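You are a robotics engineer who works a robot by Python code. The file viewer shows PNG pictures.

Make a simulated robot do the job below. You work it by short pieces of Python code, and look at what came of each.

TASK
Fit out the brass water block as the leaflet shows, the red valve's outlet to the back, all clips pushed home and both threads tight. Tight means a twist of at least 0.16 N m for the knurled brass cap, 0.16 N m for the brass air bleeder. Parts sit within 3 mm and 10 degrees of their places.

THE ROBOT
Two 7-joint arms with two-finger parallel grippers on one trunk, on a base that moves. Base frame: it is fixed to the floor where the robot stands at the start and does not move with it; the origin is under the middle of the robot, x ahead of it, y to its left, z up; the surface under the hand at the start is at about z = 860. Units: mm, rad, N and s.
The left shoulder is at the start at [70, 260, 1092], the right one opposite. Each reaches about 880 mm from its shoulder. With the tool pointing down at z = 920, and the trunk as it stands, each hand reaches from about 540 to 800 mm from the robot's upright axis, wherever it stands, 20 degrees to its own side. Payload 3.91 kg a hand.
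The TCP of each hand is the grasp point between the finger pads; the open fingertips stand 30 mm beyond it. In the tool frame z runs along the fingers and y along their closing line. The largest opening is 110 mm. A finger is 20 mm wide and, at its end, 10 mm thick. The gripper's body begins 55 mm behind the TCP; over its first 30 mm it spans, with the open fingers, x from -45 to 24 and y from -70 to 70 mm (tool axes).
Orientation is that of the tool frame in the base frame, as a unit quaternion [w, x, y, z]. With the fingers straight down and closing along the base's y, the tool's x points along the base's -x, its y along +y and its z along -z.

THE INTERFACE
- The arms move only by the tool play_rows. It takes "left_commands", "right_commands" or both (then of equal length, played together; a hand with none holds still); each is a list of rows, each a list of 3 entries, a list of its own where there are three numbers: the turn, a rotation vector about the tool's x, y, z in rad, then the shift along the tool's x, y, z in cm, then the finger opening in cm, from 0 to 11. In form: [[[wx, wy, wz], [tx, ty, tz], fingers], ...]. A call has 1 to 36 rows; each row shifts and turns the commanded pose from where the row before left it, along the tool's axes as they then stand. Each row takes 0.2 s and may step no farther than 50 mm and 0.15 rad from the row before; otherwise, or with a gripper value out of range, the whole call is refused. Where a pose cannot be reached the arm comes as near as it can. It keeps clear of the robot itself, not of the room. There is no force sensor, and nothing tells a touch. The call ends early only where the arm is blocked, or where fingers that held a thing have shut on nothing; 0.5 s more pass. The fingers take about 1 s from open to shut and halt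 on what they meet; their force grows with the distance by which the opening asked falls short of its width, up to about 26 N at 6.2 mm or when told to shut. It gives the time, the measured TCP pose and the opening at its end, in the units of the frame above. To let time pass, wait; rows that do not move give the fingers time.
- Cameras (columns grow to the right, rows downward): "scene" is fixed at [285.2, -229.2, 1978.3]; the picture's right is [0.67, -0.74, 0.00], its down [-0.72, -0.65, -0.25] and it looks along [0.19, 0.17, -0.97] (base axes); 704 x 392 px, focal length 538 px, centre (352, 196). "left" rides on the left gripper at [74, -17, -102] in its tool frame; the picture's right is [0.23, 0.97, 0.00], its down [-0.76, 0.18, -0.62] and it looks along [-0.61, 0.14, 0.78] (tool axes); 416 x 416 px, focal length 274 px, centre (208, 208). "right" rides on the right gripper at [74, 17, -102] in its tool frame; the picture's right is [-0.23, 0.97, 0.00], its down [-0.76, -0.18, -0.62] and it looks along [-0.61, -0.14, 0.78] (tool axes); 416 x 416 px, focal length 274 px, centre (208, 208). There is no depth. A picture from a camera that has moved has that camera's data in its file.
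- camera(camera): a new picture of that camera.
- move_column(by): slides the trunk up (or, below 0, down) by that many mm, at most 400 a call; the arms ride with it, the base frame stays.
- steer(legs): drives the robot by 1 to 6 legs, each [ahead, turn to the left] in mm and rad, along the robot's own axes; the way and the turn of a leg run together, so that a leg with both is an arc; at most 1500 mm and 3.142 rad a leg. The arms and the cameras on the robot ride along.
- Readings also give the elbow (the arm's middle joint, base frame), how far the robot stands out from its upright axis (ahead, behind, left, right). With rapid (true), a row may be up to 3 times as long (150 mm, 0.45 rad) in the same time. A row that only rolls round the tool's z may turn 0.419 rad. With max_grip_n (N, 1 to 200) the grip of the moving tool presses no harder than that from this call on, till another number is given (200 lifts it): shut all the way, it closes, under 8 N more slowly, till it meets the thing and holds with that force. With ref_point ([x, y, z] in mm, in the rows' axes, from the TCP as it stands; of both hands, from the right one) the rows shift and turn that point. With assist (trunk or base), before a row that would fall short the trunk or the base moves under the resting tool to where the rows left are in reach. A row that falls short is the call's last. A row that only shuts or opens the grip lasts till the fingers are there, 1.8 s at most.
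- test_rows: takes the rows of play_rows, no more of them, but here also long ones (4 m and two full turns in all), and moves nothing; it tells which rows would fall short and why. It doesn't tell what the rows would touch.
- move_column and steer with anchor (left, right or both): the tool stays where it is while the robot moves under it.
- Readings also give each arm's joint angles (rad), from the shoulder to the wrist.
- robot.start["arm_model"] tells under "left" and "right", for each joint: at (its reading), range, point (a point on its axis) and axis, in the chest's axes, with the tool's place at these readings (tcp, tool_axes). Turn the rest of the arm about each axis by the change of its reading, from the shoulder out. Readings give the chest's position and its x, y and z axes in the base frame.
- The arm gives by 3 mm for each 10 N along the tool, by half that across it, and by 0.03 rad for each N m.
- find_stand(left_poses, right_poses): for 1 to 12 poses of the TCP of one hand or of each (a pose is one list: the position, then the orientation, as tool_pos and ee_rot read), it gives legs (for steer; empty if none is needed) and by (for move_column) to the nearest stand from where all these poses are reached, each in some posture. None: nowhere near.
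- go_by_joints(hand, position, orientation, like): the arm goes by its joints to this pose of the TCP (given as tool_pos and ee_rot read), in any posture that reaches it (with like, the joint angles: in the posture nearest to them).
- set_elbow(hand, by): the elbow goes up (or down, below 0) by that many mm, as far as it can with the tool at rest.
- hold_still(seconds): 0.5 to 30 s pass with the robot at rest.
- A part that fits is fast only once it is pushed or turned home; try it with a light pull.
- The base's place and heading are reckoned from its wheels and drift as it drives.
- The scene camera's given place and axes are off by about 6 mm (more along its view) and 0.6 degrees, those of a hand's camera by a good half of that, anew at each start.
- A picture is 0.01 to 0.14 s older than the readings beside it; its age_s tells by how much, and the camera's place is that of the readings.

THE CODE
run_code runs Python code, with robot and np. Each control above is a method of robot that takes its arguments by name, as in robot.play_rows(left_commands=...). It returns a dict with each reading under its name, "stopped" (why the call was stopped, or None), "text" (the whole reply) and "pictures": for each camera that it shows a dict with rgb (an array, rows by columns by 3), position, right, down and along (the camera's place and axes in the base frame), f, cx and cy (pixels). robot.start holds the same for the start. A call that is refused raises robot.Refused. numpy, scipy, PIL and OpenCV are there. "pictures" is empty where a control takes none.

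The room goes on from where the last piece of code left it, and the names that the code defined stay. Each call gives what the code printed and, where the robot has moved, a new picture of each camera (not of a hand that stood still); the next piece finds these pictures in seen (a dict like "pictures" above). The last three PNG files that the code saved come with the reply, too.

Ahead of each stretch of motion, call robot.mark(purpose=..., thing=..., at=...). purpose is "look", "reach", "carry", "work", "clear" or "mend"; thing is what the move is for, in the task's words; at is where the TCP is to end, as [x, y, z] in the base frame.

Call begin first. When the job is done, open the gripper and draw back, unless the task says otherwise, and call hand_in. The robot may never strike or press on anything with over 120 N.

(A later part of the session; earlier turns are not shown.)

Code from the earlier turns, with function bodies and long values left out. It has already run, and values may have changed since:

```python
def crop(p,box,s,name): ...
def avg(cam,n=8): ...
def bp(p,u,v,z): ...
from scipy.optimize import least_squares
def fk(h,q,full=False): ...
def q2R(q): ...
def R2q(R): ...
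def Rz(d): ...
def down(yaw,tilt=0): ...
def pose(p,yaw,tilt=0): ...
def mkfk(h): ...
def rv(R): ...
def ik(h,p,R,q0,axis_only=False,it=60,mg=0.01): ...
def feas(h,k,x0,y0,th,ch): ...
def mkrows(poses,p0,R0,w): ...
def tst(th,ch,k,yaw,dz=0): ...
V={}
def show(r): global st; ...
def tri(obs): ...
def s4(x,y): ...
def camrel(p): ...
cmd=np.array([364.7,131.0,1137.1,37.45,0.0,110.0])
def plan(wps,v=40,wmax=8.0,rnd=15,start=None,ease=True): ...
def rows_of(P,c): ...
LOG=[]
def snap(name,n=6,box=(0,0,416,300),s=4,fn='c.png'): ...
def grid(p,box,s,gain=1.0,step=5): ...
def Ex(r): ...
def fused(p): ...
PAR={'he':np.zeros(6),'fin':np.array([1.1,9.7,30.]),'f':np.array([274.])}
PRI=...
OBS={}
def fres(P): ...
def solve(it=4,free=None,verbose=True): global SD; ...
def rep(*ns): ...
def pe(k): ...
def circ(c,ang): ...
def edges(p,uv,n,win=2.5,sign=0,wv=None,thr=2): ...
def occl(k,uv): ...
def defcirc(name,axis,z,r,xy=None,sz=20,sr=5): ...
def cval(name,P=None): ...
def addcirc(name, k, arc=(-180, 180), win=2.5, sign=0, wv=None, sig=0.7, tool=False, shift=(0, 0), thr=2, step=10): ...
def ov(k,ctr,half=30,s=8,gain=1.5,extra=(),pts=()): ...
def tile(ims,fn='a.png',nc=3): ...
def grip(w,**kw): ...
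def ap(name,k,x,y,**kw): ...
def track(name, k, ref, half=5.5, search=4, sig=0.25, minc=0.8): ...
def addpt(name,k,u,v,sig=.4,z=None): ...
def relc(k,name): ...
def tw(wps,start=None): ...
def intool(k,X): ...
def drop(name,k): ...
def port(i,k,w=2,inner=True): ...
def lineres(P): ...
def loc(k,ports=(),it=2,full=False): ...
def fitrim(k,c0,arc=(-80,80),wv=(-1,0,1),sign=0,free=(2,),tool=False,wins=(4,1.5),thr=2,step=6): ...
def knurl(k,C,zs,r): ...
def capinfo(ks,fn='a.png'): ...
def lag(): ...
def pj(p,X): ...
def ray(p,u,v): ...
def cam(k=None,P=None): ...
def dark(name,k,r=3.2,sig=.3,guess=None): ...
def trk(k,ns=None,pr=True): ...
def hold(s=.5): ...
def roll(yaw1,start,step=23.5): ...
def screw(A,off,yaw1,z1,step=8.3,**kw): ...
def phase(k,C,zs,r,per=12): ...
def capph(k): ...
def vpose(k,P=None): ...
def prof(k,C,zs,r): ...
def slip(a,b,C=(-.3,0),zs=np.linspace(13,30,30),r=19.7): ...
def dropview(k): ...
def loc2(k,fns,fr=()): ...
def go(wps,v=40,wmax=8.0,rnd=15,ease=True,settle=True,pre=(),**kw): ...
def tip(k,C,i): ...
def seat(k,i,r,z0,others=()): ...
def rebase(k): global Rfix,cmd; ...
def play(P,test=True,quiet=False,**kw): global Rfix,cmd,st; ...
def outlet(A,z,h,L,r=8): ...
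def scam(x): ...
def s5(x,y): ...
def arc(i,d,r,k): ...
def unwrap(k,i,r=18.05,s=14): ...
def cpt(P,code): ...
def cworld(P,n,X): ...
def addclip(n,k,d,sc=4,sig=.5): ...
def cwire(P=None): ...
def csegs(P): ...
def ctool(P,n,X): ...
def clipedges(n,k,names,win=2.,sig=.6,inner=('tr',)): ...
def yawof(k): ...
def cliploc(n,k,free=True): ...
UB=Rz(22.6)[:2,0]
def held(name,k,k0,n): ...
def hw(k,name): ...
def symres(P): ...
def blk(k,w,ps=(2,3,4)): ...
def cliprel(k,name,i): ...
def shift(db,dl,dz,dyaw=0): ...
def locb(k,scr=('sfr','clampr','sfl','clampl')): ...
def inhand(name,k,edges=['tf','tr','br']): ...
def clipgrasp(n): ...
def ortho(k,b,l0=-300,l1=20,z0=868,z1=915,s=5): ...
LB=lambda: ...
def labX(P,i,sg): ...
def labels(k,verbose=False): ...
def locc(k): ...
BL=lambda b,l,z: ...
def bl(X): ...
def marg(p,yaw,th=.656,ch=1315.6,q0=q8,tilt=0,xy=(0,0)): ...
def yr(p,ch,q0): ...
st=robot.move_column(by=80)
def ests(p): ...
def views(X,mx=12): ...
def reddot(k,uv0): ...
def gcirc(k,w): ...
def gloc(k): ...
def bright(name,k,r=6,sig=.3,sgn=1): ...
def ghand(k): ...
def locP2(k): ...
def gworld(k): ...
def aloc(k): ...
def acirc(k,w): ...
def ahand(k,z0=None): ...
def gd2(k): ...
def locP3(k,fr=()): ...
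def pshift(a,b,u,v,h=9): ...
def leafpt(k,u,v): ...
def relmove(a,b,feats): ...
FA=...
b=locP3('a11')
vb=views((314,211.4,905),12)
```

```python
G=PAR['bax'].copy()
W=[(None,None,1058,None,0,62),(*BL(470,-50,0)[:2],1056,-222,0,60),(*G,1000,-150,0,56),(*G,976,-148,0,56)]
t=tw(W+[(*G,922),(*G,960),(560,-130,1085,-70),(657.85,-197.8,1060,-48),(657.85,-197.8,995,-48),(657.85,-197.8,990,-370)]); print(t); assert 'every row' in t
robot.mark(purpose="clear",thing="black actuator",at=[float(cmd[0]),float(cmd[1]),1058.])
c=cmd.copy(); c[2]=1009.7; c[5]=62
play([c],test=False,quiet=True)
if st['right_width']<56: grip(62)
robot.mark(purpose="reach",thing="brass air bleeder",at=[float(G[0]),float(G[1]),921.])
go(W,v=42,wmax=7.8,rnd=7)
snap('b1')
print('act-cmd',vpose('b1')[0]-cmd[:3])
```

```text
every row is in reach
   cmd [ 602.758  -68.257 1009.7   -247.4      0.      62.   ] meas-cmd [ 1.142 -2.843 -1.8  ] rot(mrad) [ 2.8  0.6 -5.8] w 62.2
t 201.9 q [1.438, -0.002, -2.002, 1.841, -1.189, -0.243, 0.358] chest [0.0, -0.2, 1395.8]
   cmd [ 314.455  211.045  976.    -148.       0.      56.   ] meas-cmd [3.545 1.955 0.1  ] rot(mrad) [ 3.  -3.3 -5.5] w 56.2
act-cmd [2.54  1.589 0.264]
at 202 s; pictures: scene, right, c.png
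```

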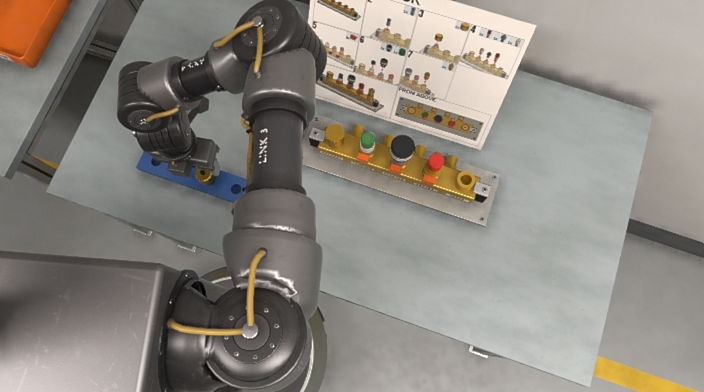

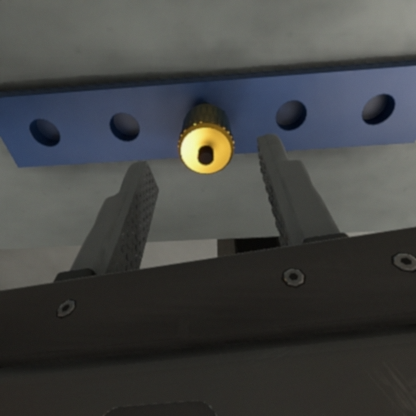

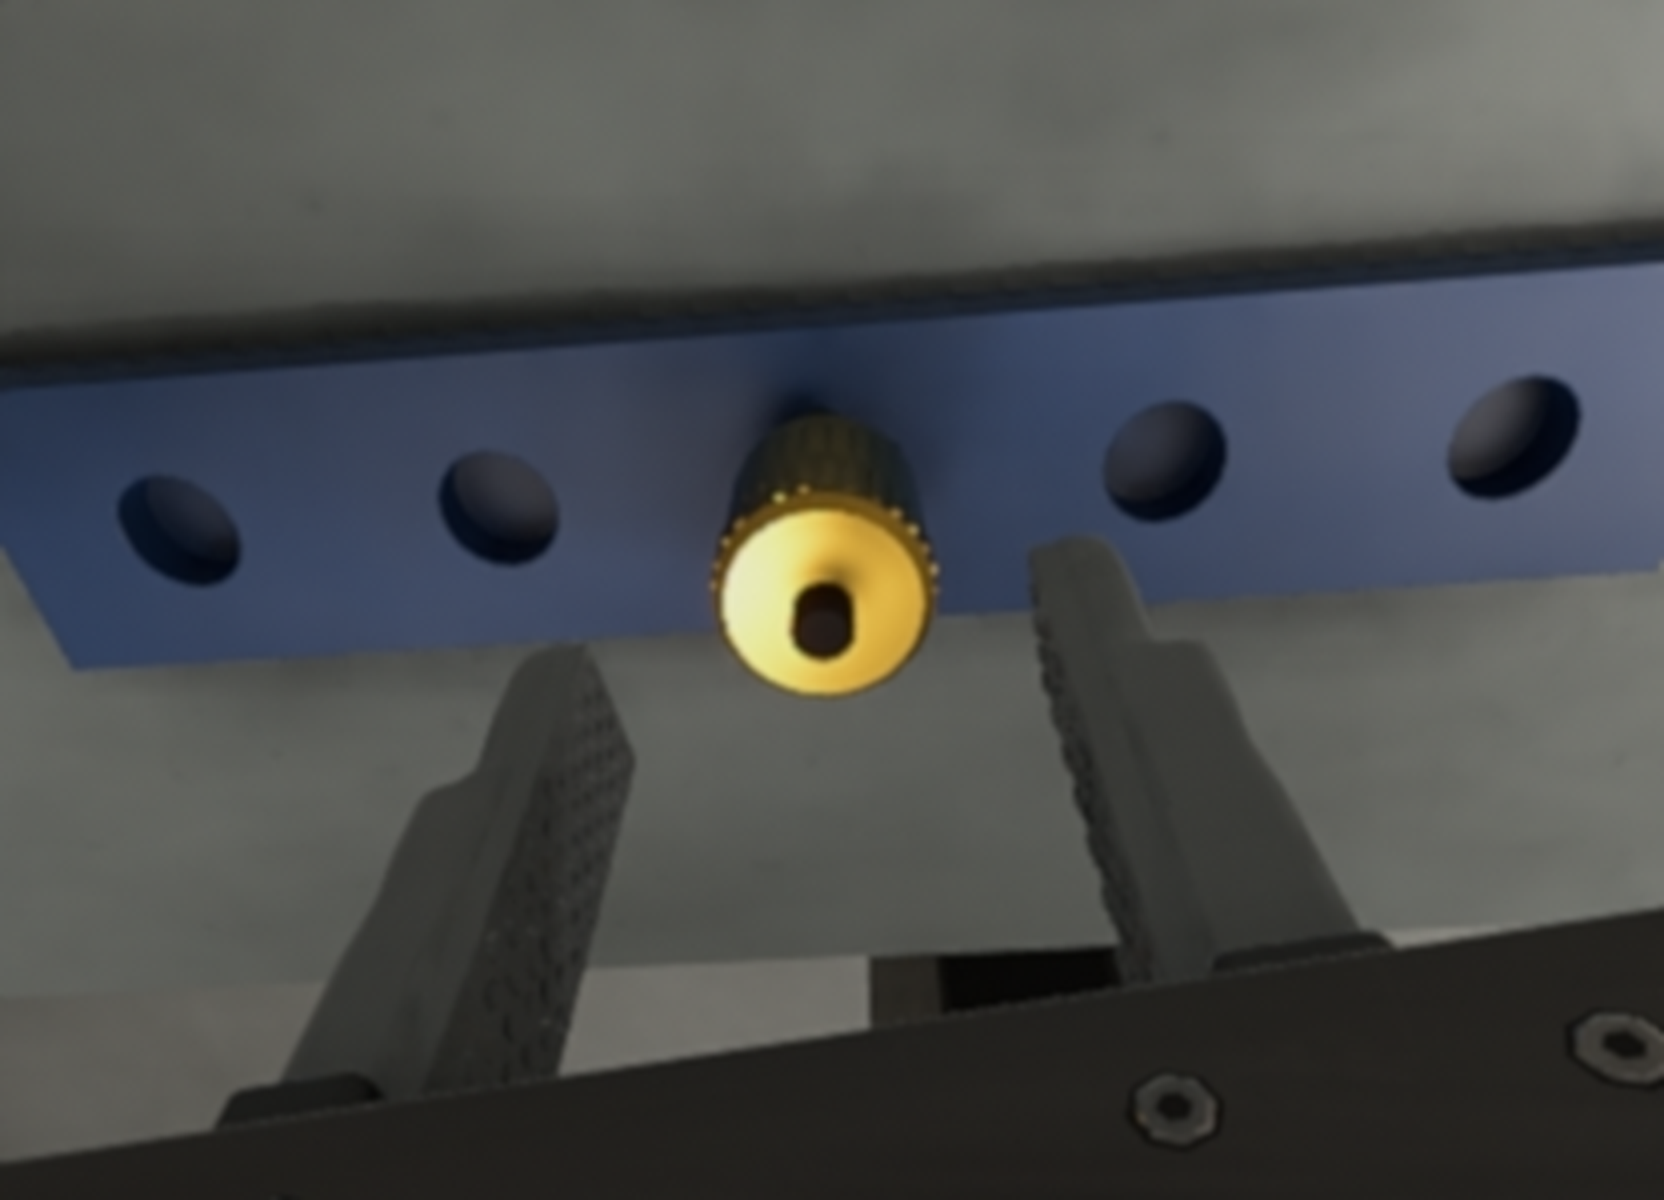

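```python
defcirc('bface','bax',923.3,15.1,sz=1.5,sr=1); defcirc('bbot','bax2',886,16.6,xy=PAR['bax'],sz=8,sr=.4)
OBS['btie']=(['bax','bax2'],lambda P:(P['bax']-P['bax2'])/.3)
print(fitrim('b1',[*PAR['bax'],886,16.6],arc=(125,235),wv=(-1,0,1),free=(2,),wins=(6,2),thr=1))
def bcirc(k,w):
    addcirc('bface',k,(-180,170),win=min(w,2.5),wv=(-1,-1,0),thr=6); addcirc('btip',k,(-85,85),win=w,sign=1,thr=6,step=15); addcirc('bbot',k,(125,235),win=w,wv=(-1,0,1),thr=1.5)
BF=['bax','bax2','bface','btip','bbot','btop']
def bloc(k):
    vpose(k)
    for w in(5,2.5,1.5):
        bcirc(k,w); solve(3,free=BF+[q for q in V if q in('b1','b2')],verbose=False)
    print([(n,PAR[n].round(2).tolist()) for n in BF]); print('face in tool',intool(k,cval('bface')[:3]),'bot',intool(k,cval('bbot')[:3]),'act-cmd',vpose(k)[0]-cmd[:3])
for k in('v2','v3','v4'): addcirc('bbot',k,(125,235),win=5,wv=(-1,0,1),thr=1.5)
for k in('v2','t1','t2'): addcirc('btip',k,(-85,85),win=3,sign=1,thr=6,step=15)
bloc('b1')
defcirc('p5out','P5',942,18,xy=(657.85,-197.8),sz=2,sr=1); defcirc('p5in','P5',942,11.5,sz=2,sr=2)
K5=[k for _,k in views((657.85,-197.8,942),10)]; print(K5)
tile([ov('b1',np.r_[PAR['bax'],910],45,6,1.3)]+[ov(k,np.r_[PAR['bax'],900],45,6,1.3) for k in('v2','v3')]+[ov(k,np.array([657.85,-197.8,942]),45,6,1.3,extra=[circ(cval(n),np.arange(0,361,5)) for n in('p5out','p5in')]) for k in ('k4','r4','r5')])
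```

```text
(array([314.45, 211.05, 888.3 ,  16.6 ]), 18, 0.5)
[('bax', [314.25, 211.21]), ('bax2', [314.1, 211.17]), ('bface', [924.12, 15.17]), ('btip', [931.28, 4.94]), ('bbot', [882.88, 15.72]), ('btop', [921.53, 16.71])]
face in tool [-3.466 -0.463 52.385] bot [-3.775 -0.511 93.624] act-cmd [2.812 1.481 0.516]
['k4', 'k5', 'k6', 'r6', 'k1', 'r5', 'r4', 'v0']
at 202 s; pictures: a.png
```

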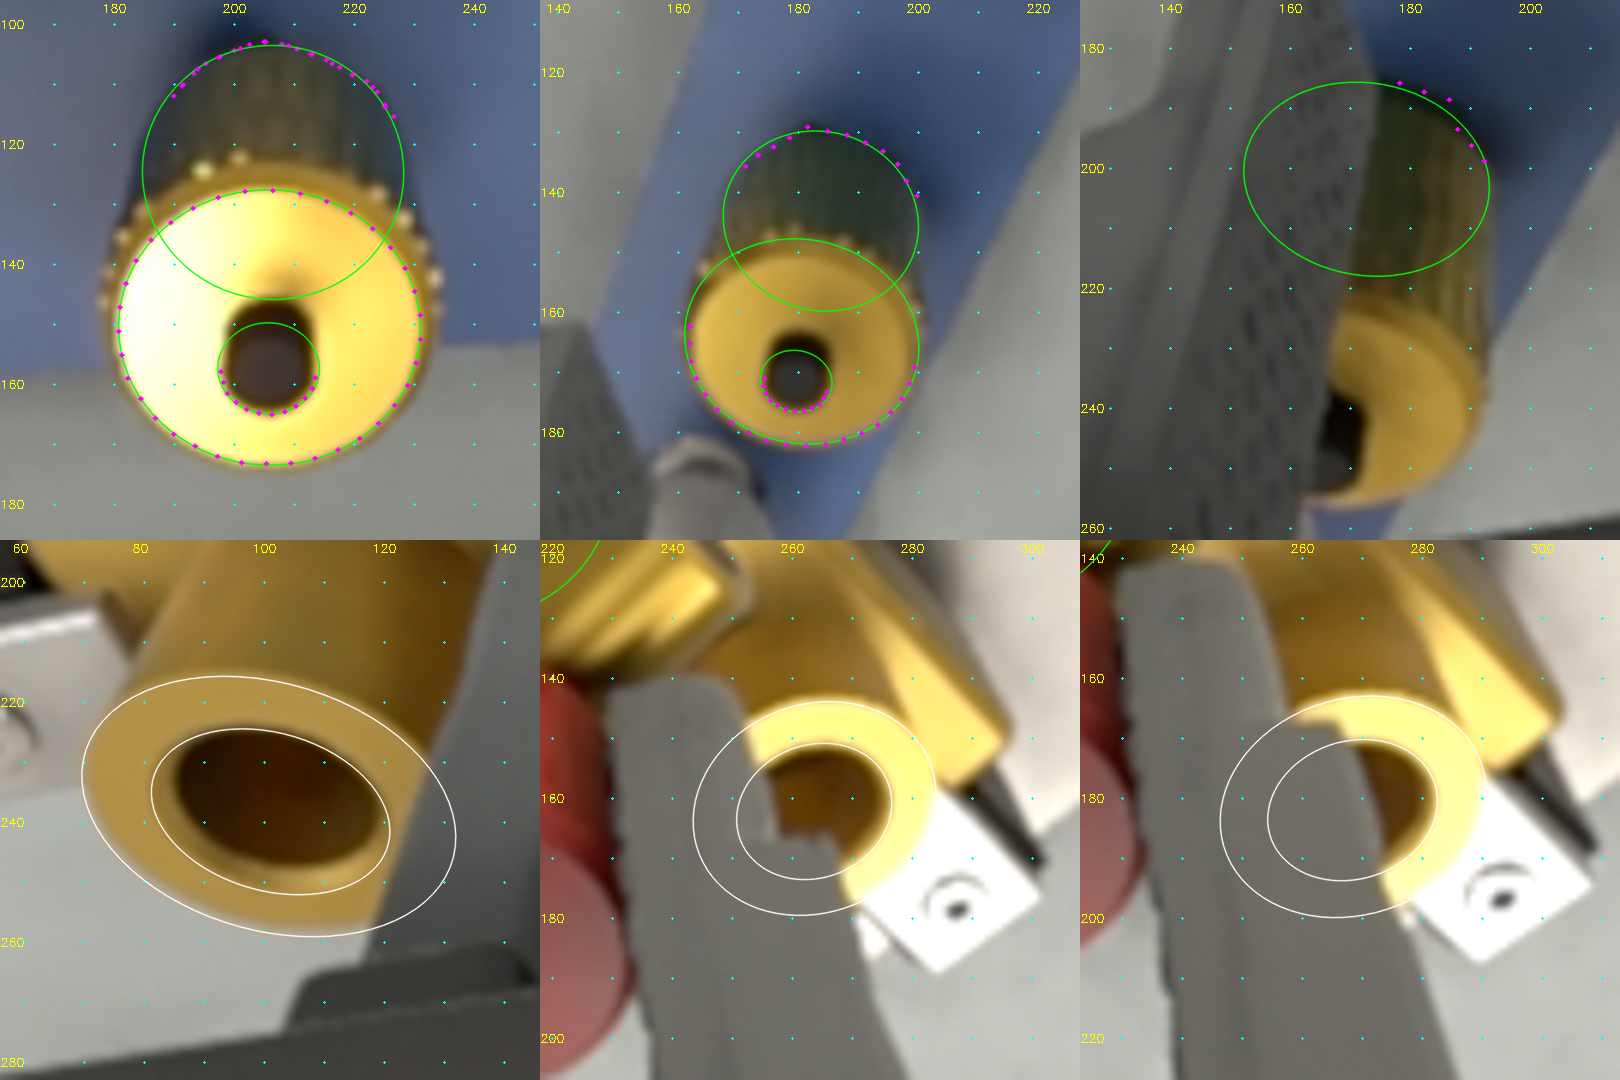

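```python
d=vpose('b1')[0]-cmd[:3]; G=PAR['bax']
go([(G[0]-d[0]+.3,G[1]-d[1]+.2,962,None,0,54),(None,None,921-d[2],None,0,46)],v=28,rnd=3)
snap('b2',fn=None); bloc('b2'); tile([ov('b2',np.r_[PAR['bax'],910],70,6,1.3)])
```

```text
t 203.1 q [1.325, -0.014, -2.063, 1.716, -1.119, -0.316, 0.253] chest [0.2, -0.3, 1395.8]
   cmd [ 311.737  209.928  920.484 -148.       0.      46.   ] meas-cmd [ 1.963  0.872 -0.484] rot(mrad) [ 4.9 -2.7 -5.5] w 47.2
[('bax', [314.23, 211.19]), ('bax2', [314.04, 211.18]), ('bface', [923.74, 15.14]), ('btip', [931.41, 4.87]), ('bbot', [883.56, 15.94]), ('btop', [921.51, 16.7])]
face in tool [ 0.152  0.208 -2.993] bot [-0.186  0.205 37.188] act-cmd [2.265 1.37  0.265]
at 203 s; pictures: scene, right, a.png
```

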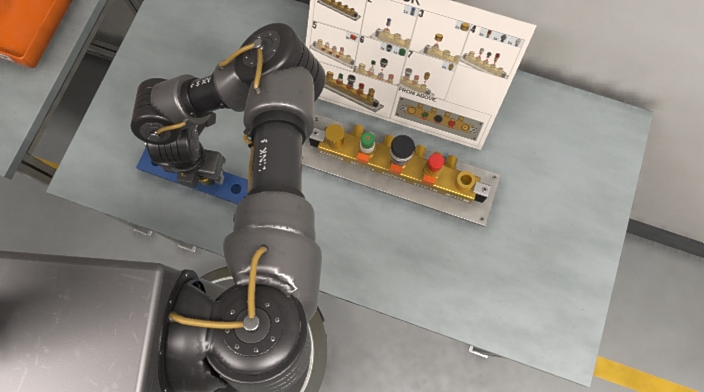

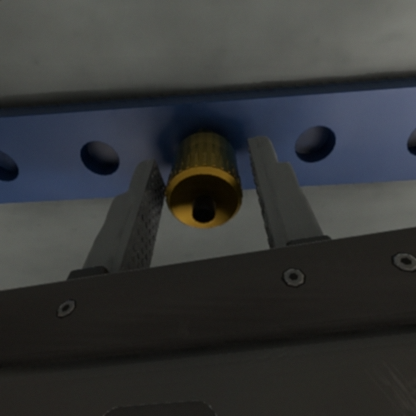

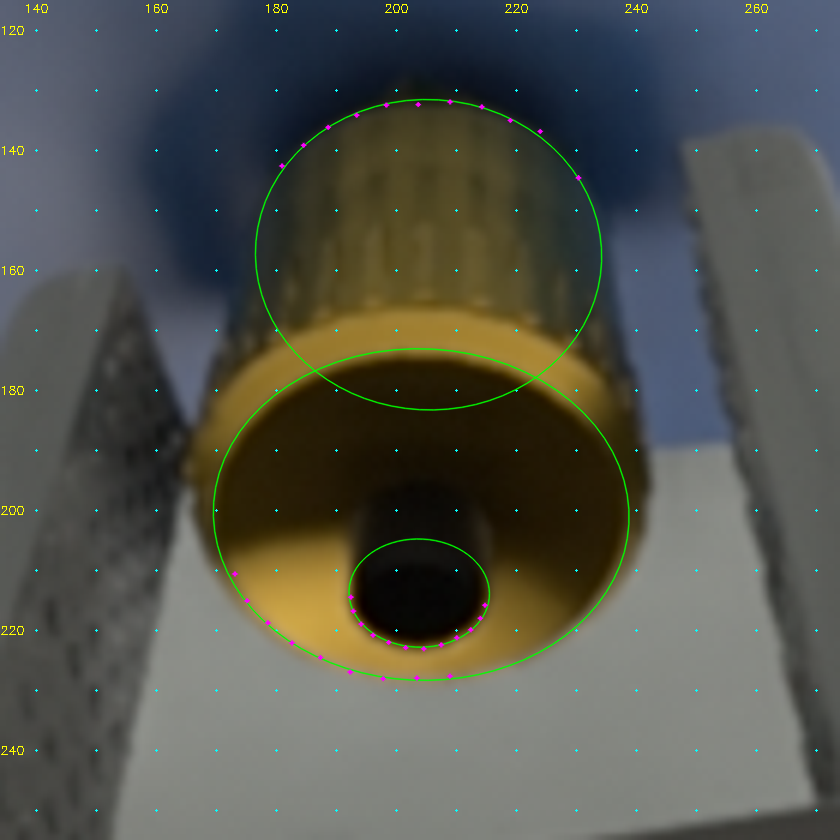

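```python
grip(0,max_grip_n=26)
assert 30<st['right_width']<36
snap('b3',fn=None)
robot.mark(purpose="carry",thing="brass air bleeder",at=[float(PAR['P5'][0]),float(PAR['P5'][1]),992.])
T=PAR['P5']-[1.0,-1.0]
go([(None,None,965),(*BL(425,-20,0)[:2],1015,-105),(*BL(462,-225,0)[:2],1040,-64),(*T,1038,-48),(*T,1011,-48)],v=44,wmax=7.8,rnd=7)
snap('b4')
```

```text
cmd [ 311.737  209.928  920.484 -148.       0.       0.   ] meas-cmd [ 2.163  1.272 -0.084] rot(mrad) [ 3.  -3.3 -5.5] w 32.8
t 208.1 q [1.688, 1.281, -2.201, 1.7, -1.045, -0.03, -2.813] chest [-0.2, -0.5, 1395.4]
   cmd [ 656.85 -196.8  1011.    -48.      0.      0.  ] meas-cmd [ 2.15 -2.8  -1.5 ] rot(mrad) [ 5.5 -2.4 -7.2] w 32.8
at 208 s; pictures: scene, right, c.png
```

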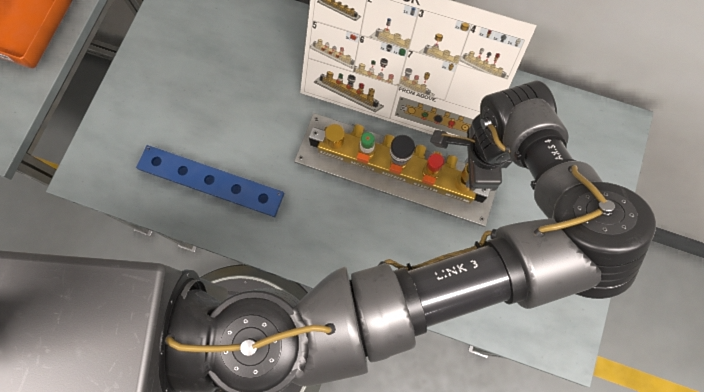

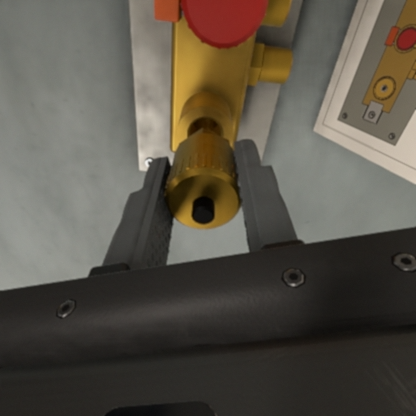

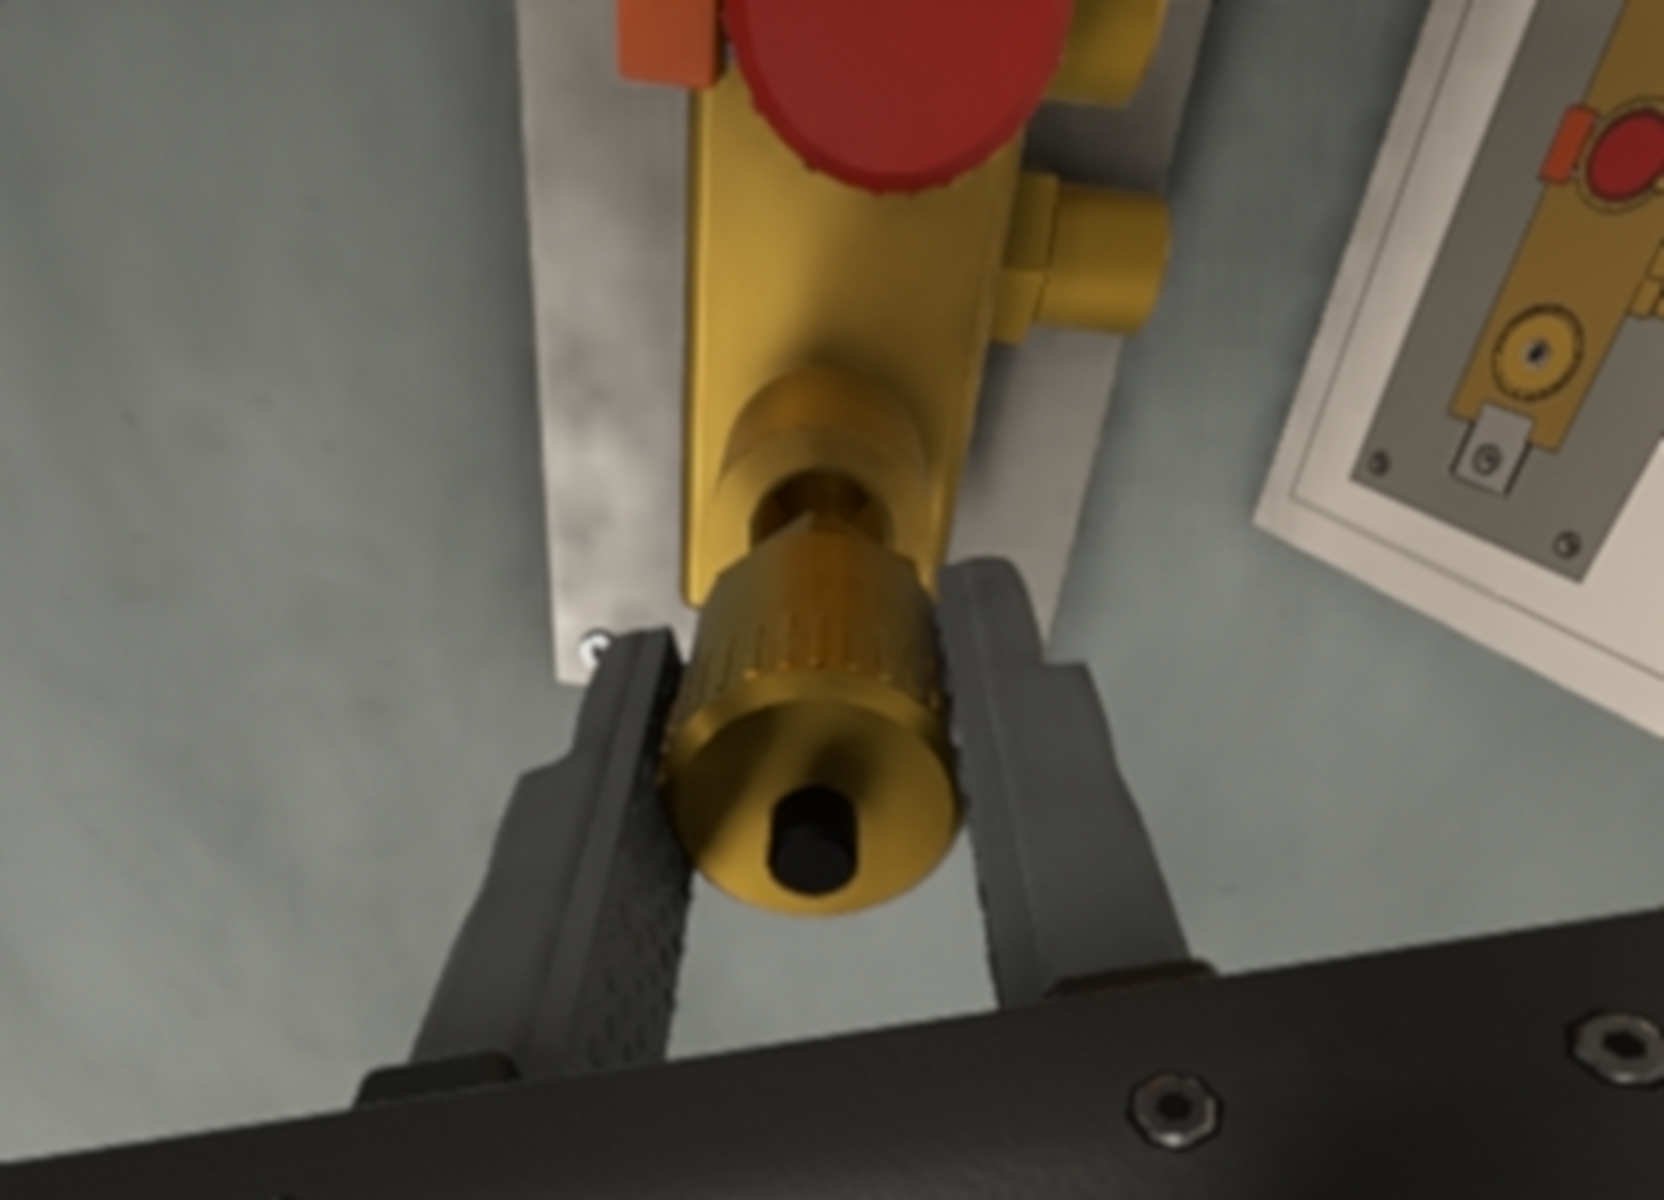

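```python
def p5c(k,w): addcirc('p5in',k,(105,255),win=w,sign=1,thr=4)
for k in('k4','k6','k9','k10','r4','r5'):
    p5c(k,2); addcirc('p5out',k,(100,260),win=2,sign=-1,thr=3)
PRI['P5']=(np.array([657.85,-197.8]),np.array([.3,.3])); PRI['p5in']=(np.array([941.8,11.5]),np.array([.3,1])); PRI['p5out']=(np.array([941.8,18]),np.array([.3,1]))
solve(3,free=['P5','p5in','p5out'],verbose=False); print(cval('p5in'),cval('p5out'))
k='b4'
loc2(k,[lambda w:p5c(k,w),lambda w:addcirc('r4top',k,(-180,170),win=w,wv=(-1,1,0),thr=6)])
def bhand(k):
    a=fitrim(k,[0,0,-10.66,4.87],arc=(-85,85),wv=(1,1,1),free=(0,1),tool=True,thr=6,wins=(3,1.5),step=10); b=fitrim(k,[0,0,-3,15.14],arc=(-50,50),wv=(-1,0,1),free=(0,1),tool=True,thr=3,wins=(3,1.5))
    print(k,'tip',a,'face',b); return a[0],b[0]
for kk in('b2','b3','b4'): a,b=bhand(kk)
# hex corners
for z in(43,45,47):
    H=np.array([bp(cam(),u/4,v/4,z) for u,v in((719,574),(808,511),(914,562))])[:,:2]; s=least_squares(lambda x:np.linalg.norm(H-x[:2],axis=1)-x[2],[0,0,17]); print(z,H.round(1).tolist(),s.x.round(2),np.linalg.norm(np.diff(H,axis=0),axis=1).round(1))
print('bottom',tip(k,np.array([-.3,0,56]),4)+np.r_[PAR['P4']-PAR['P5'],0])
c=cam()
for u,v in((1020,565),(1042,662),(1085,664),(1118,770),(1192,962),(1215,962)):
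    d=ray(c,u/4,v/4); X=c['position']+d*(10-c['position'][0])/d[0]; print('finger outer',X.round(1))
tile([ov(k,(205,135),50,8,1.3),ov(k,(222,40),50,8,1.3)])
```

```text
[ 657.642 -197.519  941.561   11.028] [ 657.642 -197.519  941.698   18.112]
b4 TCP [ 658.24 -199.62 1009.  ] act-cmd [ 1.39 -2.82 -2.  ] rot mrad [ 7.8 -1.7 -6.5]
b2 tip (array([  0.15,   0.11, -10.66,   4.87]), 18, 0.13) face (array([ 0.24,  0.13, -3.  , 15.14]), 17, 0.13)
b3 tip (array([ -0.41,  -0.22, -10.66,   4.87]), 18, 0.11) face (array([-0.31, -0.24, -3.  , 15.14]), 17, 0.11)
b4 tip (array([ -0.44,  -0.23, -10.66,   4.87]), 18, 0.06) face (array([-0.22, -0.21, -3.  , 15.14]), 17, 0.1)
43 [[9.4, -12.2], [15.4, 2.0], [5.0, 14.5]] [ 0.3   0.04 15.22] [15.4 16.2]
45 [[8.5, -12.6], [14.6, 1.8], [4.1, 14.4]] [-0.7  -0.23 15.44] [15.7 16.4]
47 [[7.6, -13.1], [13.8, 1.6], [3.1, 14.4]] [-1.7  -0.5  15.65] [15.9 16.7]
bottom [ 0.893 -1.886 11.24 ]
finger outer [10.  27.4 25.3]
finger outer [10.  26.8  2.3]
finger outer [10.  30.9  0.3]
finger outer [ 10.   30.5 -18.3]
finger outer [ 10.   31.  -42.3]
finger outer [ 10.   32.6 -42.6]
at 208 s; pictures: a.png
```

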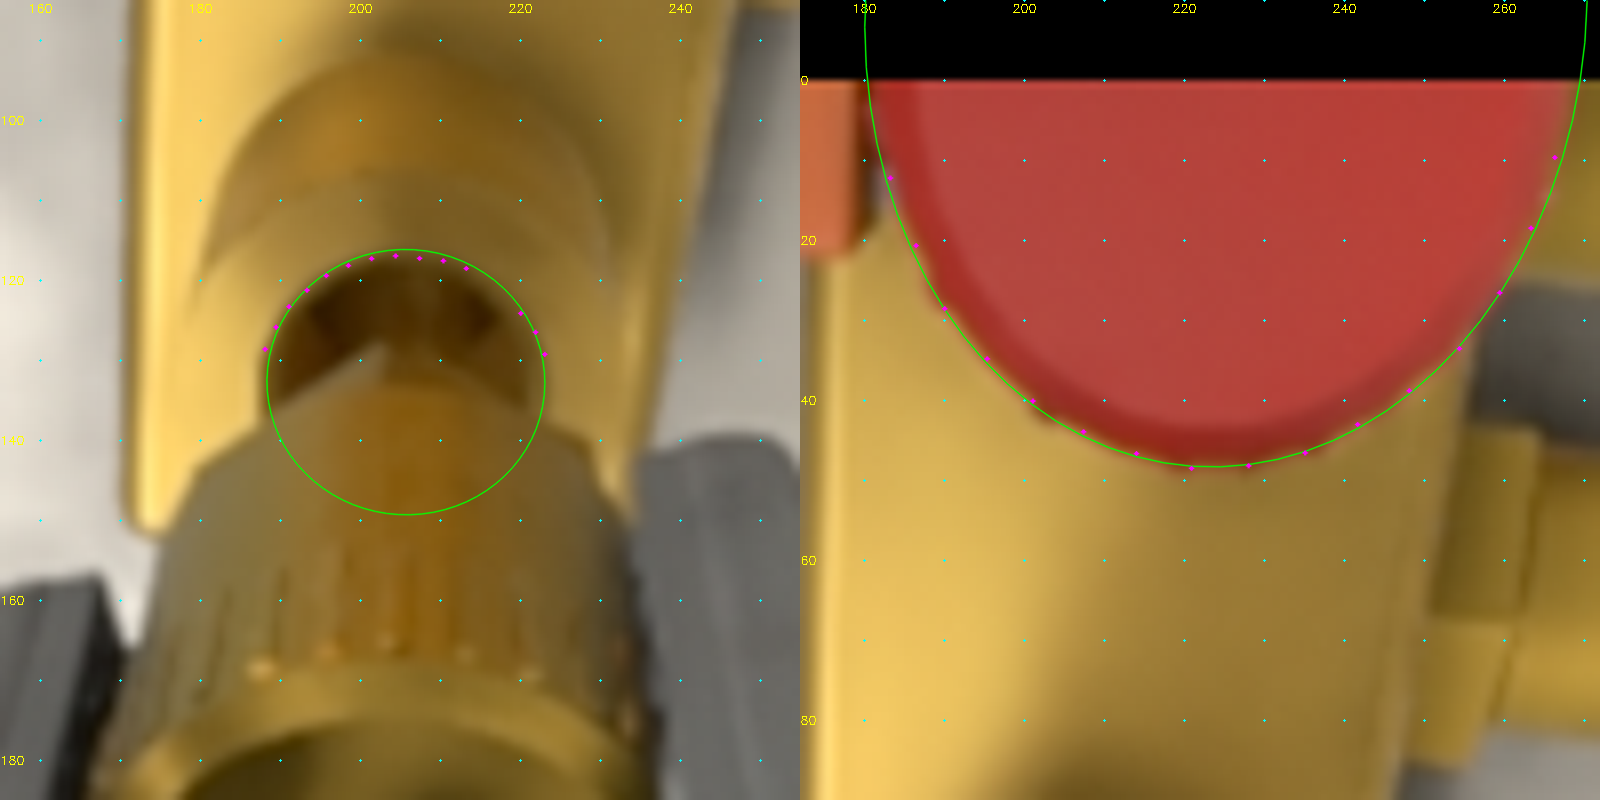

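```python
for q in [q for q in OBS if isinstance(q,tuple) and q[0]=='p5in' and q[1]!='b4']: del OBS[q]
PAR['p5in'][:]=(941.8,11.5); PRI['p5in']=(np.array([941.8,11.5]),np.array([.2,.5]))
def p5c(k,w): addcirc('p5in',k,(85,275),win=w,sign=1,thr=4,step=6)
loc2('b4',[lambda w:p5c('b4',min(w,2)),lambda w:addcirc('r4top','b4',(-180,170),win=w,wv=(-1,1,0),thr=6,sig=1.5)],fr=['p5in','P5'])
print(cval('p5in'),PAR['pin'])
def btip_(k,C=(-.35,-.15,56)):
    t,R=vpose(k); return (t+R@np.array(C)-cval('p5in')[:3]).round(2)
print(btip_('b4'))
tile([ov('b4',(205,135),40,10,1.3),ov('b4',(222,40),50,8,1.3)],fn='b.png')
```

```text
b4 TCP [ 658.22 -199.44 1008.62] act-cmd [ 1.37 -2.64 -2.38] rot mrad [ 7.4 -1.7 -6.8]
[ 657.698 -197.752  941.965   11.334] [941.994  11.311]
[ 0.74 -1.63 10.66]
at 208 s; pictures: b.png
```

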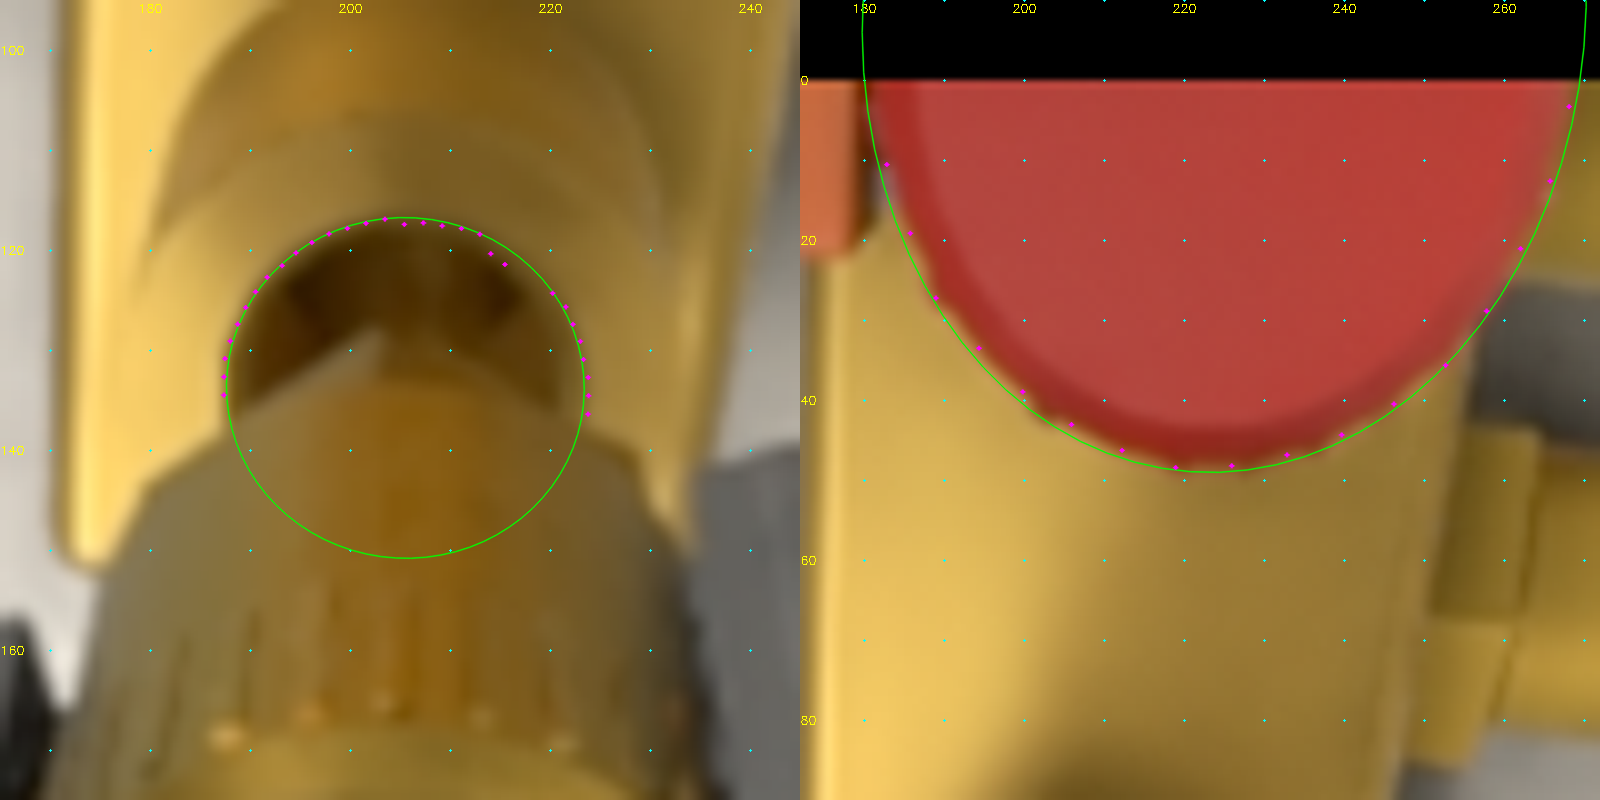

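```python
go([(cmd[0]-.6,cmd[1]+1.0,cmd[2]-4),(None,None,cmd[2]-18.5)],v=15,rnd=1)
snap('b5')
def locP5(k,near=True):
    loc2(k,[lambda w:addcirc('p5out',k,(110,250),win=min(w,2),sign=0,thr=1.5),lambda w:addcirc('r4top',k,(-100,100),win=w,wv=(-1,1,0),thr=6,sig=1.2)]+[(lambda n:lambda w:dark(n,k,r=2.7 if n[0]=='s' else 3.2,sig=.5))(n) for n in('sfr','sbr','clampr')]+[lambda w:labels(k) if cam(k)['position'][:2]@UB<490 else None])
    print([q[0] for q in OBS if isinstance(q,tuple) and q[1]==k],'thread end',btip_(k))
locP5('b5'); bhand('b5')
FB=[(156,20,946),(178,21,946),(190,25,991),(222,47,991),(255,30,991),(263,46,905),(290,52,895),(286,80,895),(174,149,912),(140,169,871),(314,130,None),(344,116,None),(392,136,None),(372,114,None),(384,88,None),(391,37,None),(403,45,None)]
```

```text
t 209.0 q [1.632, 1.257, -2.206, 1.672, -0.991, -0.035, -2.813] chest [0.1, -0.8, 1395.4]
   cmd [ 656.25 -195.8   992.5   -48.      0.      0.  ] meas-cmd [ 1.75 -1.7  -2.4 ] rot(mrad) [ 2.6  1.  -7.2] w 32.8
b5 TCP [ 657.94 -197.67  990.1 ] act-cmd [ 1.69 -1.87 -2.4 ] rot mrad [ 4.7  1.7 -8.5]
['p5out', 'r4top'] thread end [ 0.26 -0.02 -7.87]
b5 tip (array([ -0.33,  -0.11, -10.66,   4.87]), 18, 0.08) face (array([-0.12, -0.18, -3.  , 15.14]), 17, 0.1)
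at 209 s; pictures: scene, right, c.png
```

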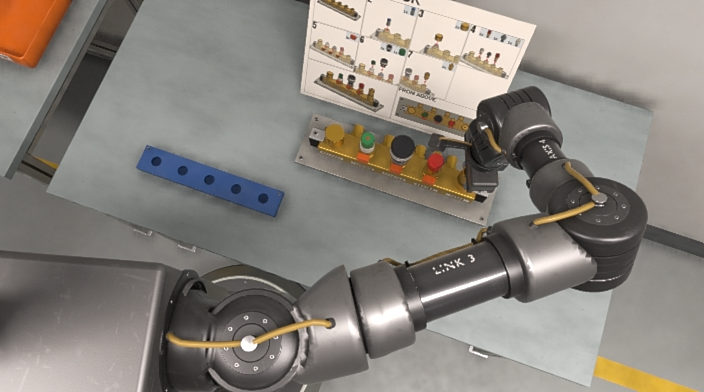

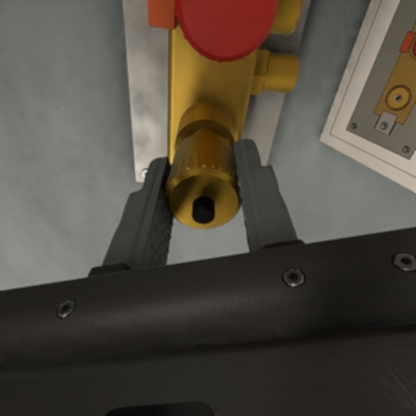

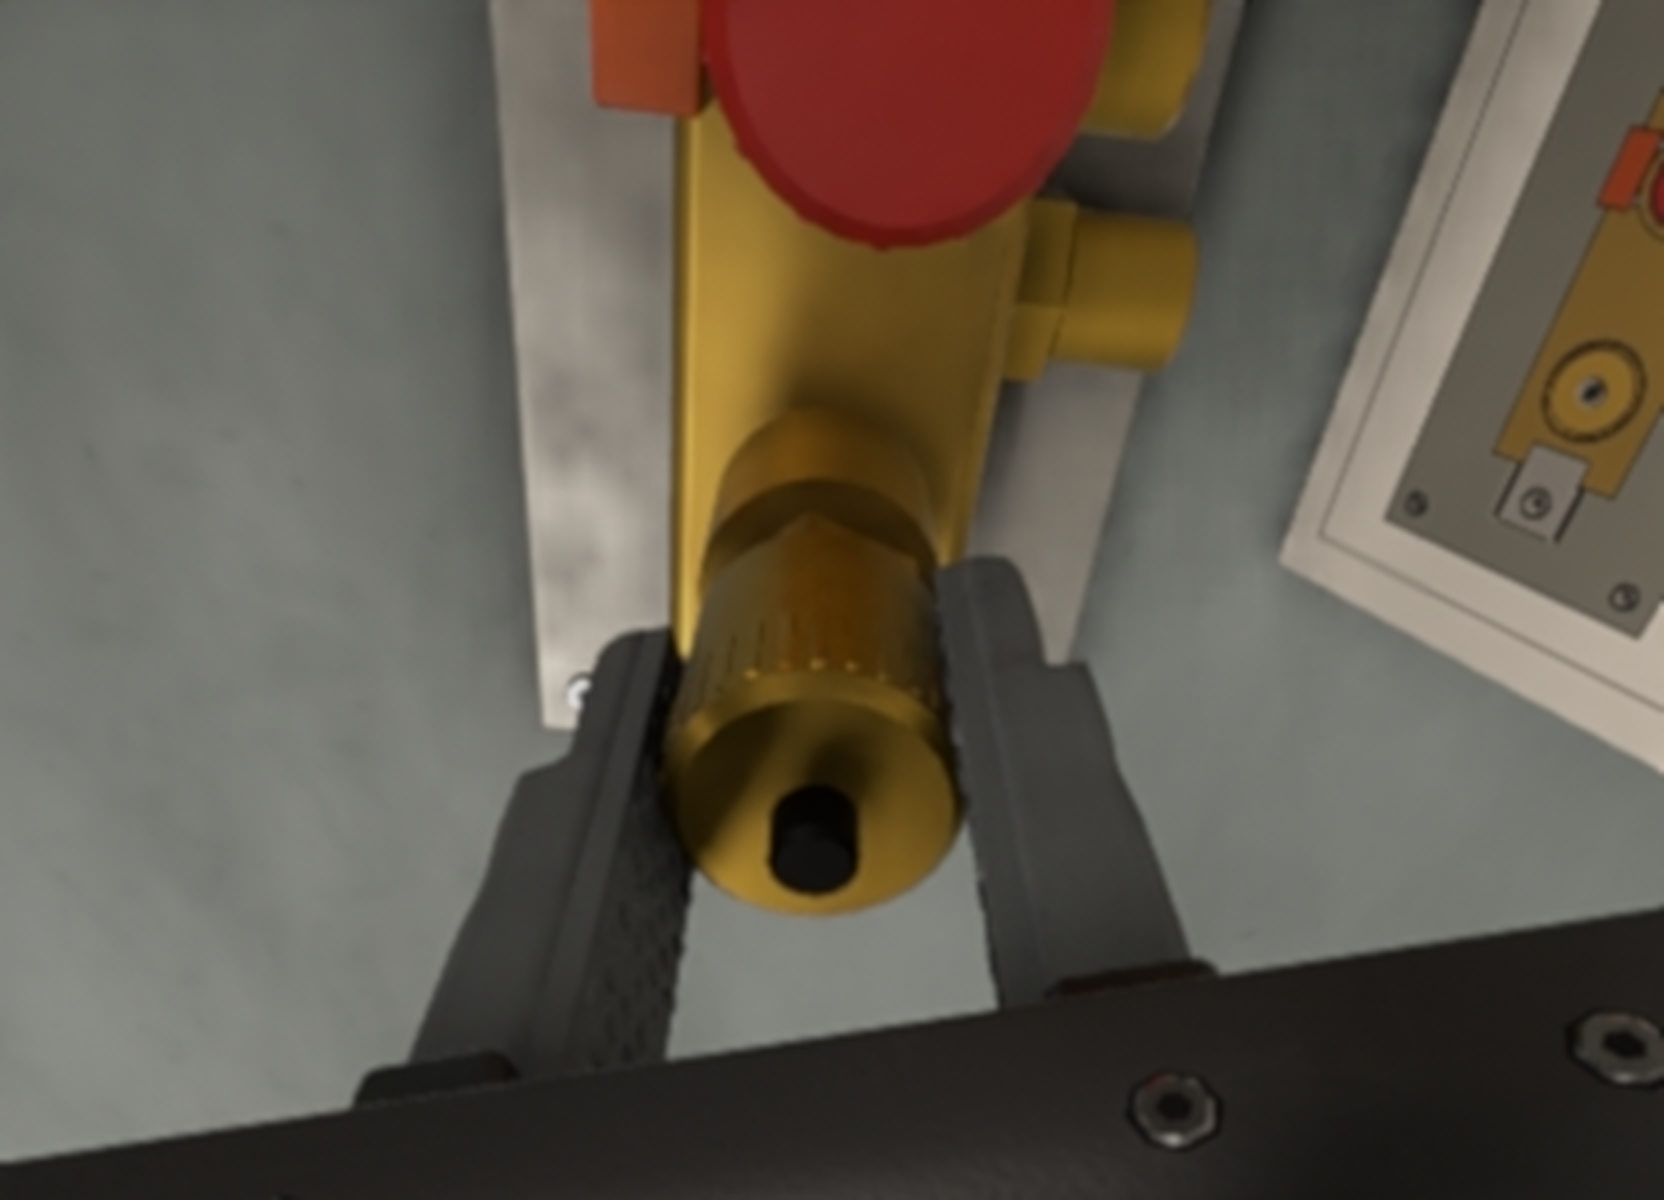

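```python
go([(cmd[0]-.15,None,cmd[2]-3)],v=12,rnd=0)
snap('b6',fn=None); locP5('b6'); bhand('b6')
FB=[(149,25,946),(174,28,946),(185,37,991),(222,61,991),(262,42,991),(267,52,905),(297,57,895),(293,90,895),(137,180,871),(321,140,None),(353,126,None),(402,149,None),(383,125,None),(398,97,None),(403,50,None),(206,120,942)]
relmove('b5','b6',FB)
print([ (np.round(c,1).tolist(),s['right_tool_pos'][2],round(1000*rv(q2R(s['right_ee_rot'])@down(c[3],c[4]).T)[2],1)) for c,s in LOG if abs(c[0]-549)<4 and abs(c[1]-61)<4 and c[2]<990])
```

```text
t 209.6 q [1.628, 1.255, -2.204, 1.665, -0.988, -0.031, -2.817] chest [0.1, -0.9, 1395.1]
   cmd [ 656.1 -195.8  989.5  -48.     0.     0. ] meas-cmd [ 1.9 -1.7  0.6] rot(mrad) [ 4.5  0.2 -7.2] w 32.8
b6 TCP [ 658.01 -198.08  989.4 ] act-cmd [ 1.91 -2.28 -0.1 ] rot mrad [ 6.5  1.6 -8. ]
['p5out', 'r4top'] thread end [ 0.35 -0.32 -8.57]
b6 tip (array([ -0.3 ,  -0.1 , -10.66,   4.87]), 18, 0.06) face (array([-0.14, -0.17, -3.  , 15.14]), 17, 0.13)
b5 -> b6 TCP move [-0.03 -0.    0.01] rot [ 0.1 -0.5 -0.2] res 0.012
[([547.0, 62.4, 980.0, -30.0, 0.0, 0.0], 978.9, np.float64(1.6)), ([547.8, 62.5, 975.4, -30.0, 0.0, 0.0], 974.3, np.float64(1.6)), ([548.6, 60.3, 986.0, 3.0, 0.0, 0.0], 985.0, np.float64(-2.4)), ([548.8, 60.9, 972.5, 3.0, 0.0, 0.0], 977.2, np.float64(-2.4)), ([549.9, 62.0, 973.0, -110.0, 0.0, 0.0], 974.6, np.float64(5.3)), ([550.3, 60.6, 973.0, -220.0, 0.0, 0.0], 972.8, np.float64(-2.3)), ([549.5, 60.3, 972.3, -274.0, 0.0, 0.0], 971.6, np.float64(-5.2)), ([548.8, 60.7, 971.8, -328.0, 0.0, 0.0], 971.6, np.float64(2.8)), ([549.7, 61.1, 974.0, 0.0, 0.0, 0.0], 971.6, np.float64(-2.0)), ([549.7, 61.1, 973.0, -66.0, 0.0, 0.0], 971.8, np.float64(-1.3)), ([549.8, 61.2, 972.6, -132.0, 0.0, 0.0], 971.0, np.float64(2.8)), ([549.9, 61.0, 972.1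, -198.0, 0.0, 0.0], 970.7, np.float64(1.0)), ([549.7, 60.9, 971.6, -264.0, 0.0, 0.0], 970.8, np.float64(-2.8)), ([549.5, 61.0, 971.2, -330.0, 0.0, 0.0], 970.4, np.float64(-6.0)), ([549.7, 61.1, 971.8, 0.0, 0.0, 0.0], 967.2, np.float64(4.0)), ([549.6, 61.3, 971.5, -54.0, 0.0, 0.0], 966.9, np.float64(-1.8)), ([549.8, 61.3, 971.2, -108.0, 0.0, 0.0], 968.8, np.float64(-2.4)), ([549.9, 61.2, 970.8, -162.0, 0.0, 0.0], 968.5, np.float64(5.3)), ([549.9, 61.0, 970.5, -216.0, 0.0, 0.0], 967.7, np.float64(4.4)), ([549.7, 60.9, 970.2, -270.0, 0.0, 0.0], 967.5, np.float64(2.8)), ([549.5, 61.0, 969.9, -324.0, 0.0, 0.0], 967.4, np.float64(4.4)), ([549.5, 61.0, 969.9, -333.0, 0.0, 0.0], 967.3, np.float64(9.5)), ([549.6, 61.1, 972.5, 0.0, 0.0, 0.0], 971.8, np.float64(2.0)), ([549.6, 61.1, 972.4, -18.0, 0.0, 0.0], 971.7, np.float64(6.9)), ([549.6, 61.1, 972.3, -36.0, 0.0, 0.0], 971.3, np.float64(8.2)), ([549.6, 61.1, 972.2, -54.0, 0.0, 0.0], 971.2, np.float64(7.1)), ([549.6, 61.1, 972.1, -72.0, 0.0, 0.0], 971.1, np.float64(6.8)), ([549.6, 61.1, 972.0, -90.0, 0.0, 0.0], 971.1, np.float64(11.3)), ([549.6, 61.1, 972.0, -107.0, 0.0, 0.0], 971.0, np.float64(12.9)), ([549.6, 61.1, 972.0, -112.0, 0.0, 0.0], 970.9, np.float64(18.6)), ([549.6, 61.1, 972.0, -112.0, 0.0, 52.0], 970.7, np.float64(9.7))]
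at 210 s; pictures: scene
```

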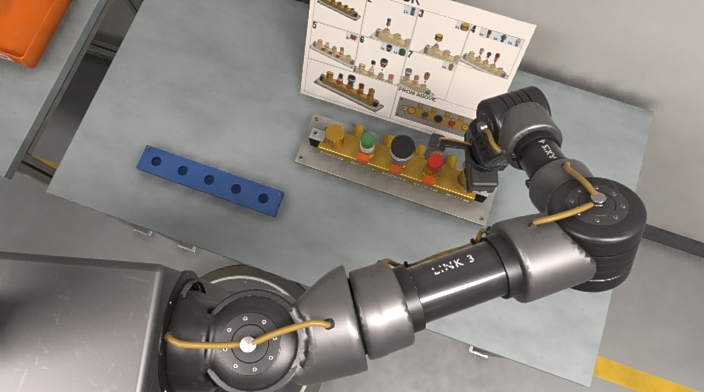

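```python
robot.mark(purpose="work",thing="brass air bleeder, screwed into port 5",at=[float(PAR['P5'][0]),float(PAR['P5'][1]),987.])
off=np.array([-.25,-.1]); A=cmd[:2]+(down(cmd[3])@np.r_[off,0])[:2]
def bview(ks,fn='a.png'):
    tile([grid(V[k],(160,110,250,235),5,1.5,step=10) for k in ks],fn,nc=4)
def bstep(k,prev,yaw,z):
    screw(A,off,yaw,z,quiet=True); snap(k,fn=None); print(k,'lag %.1f'%lag(),'TCP',vpose(k)[0].round(2),'slip',slip(prev,k,C=(-.25,-.1),zs=np.linspace(1,12,24),r=16.8),'j7',st['right_joint angles'][6])
bstep('b7','b6',-156,989.5)
bview(['b6','b7'])
```

```text
cmd [ 656.462 -196.042  989.5   -156.       0.       0.   ] meas-cmd [ 0.738 -1.858  1.1  ] rot(mrad) [ 3.2 -5.5 -8. ] w 32.8
b7 lag -8.0 TCP [ 657.38 -197.95  990.56] slip (-4.25, 0.23) j7 -0.963
at 213 s; pictures: scene, right, a.png
```

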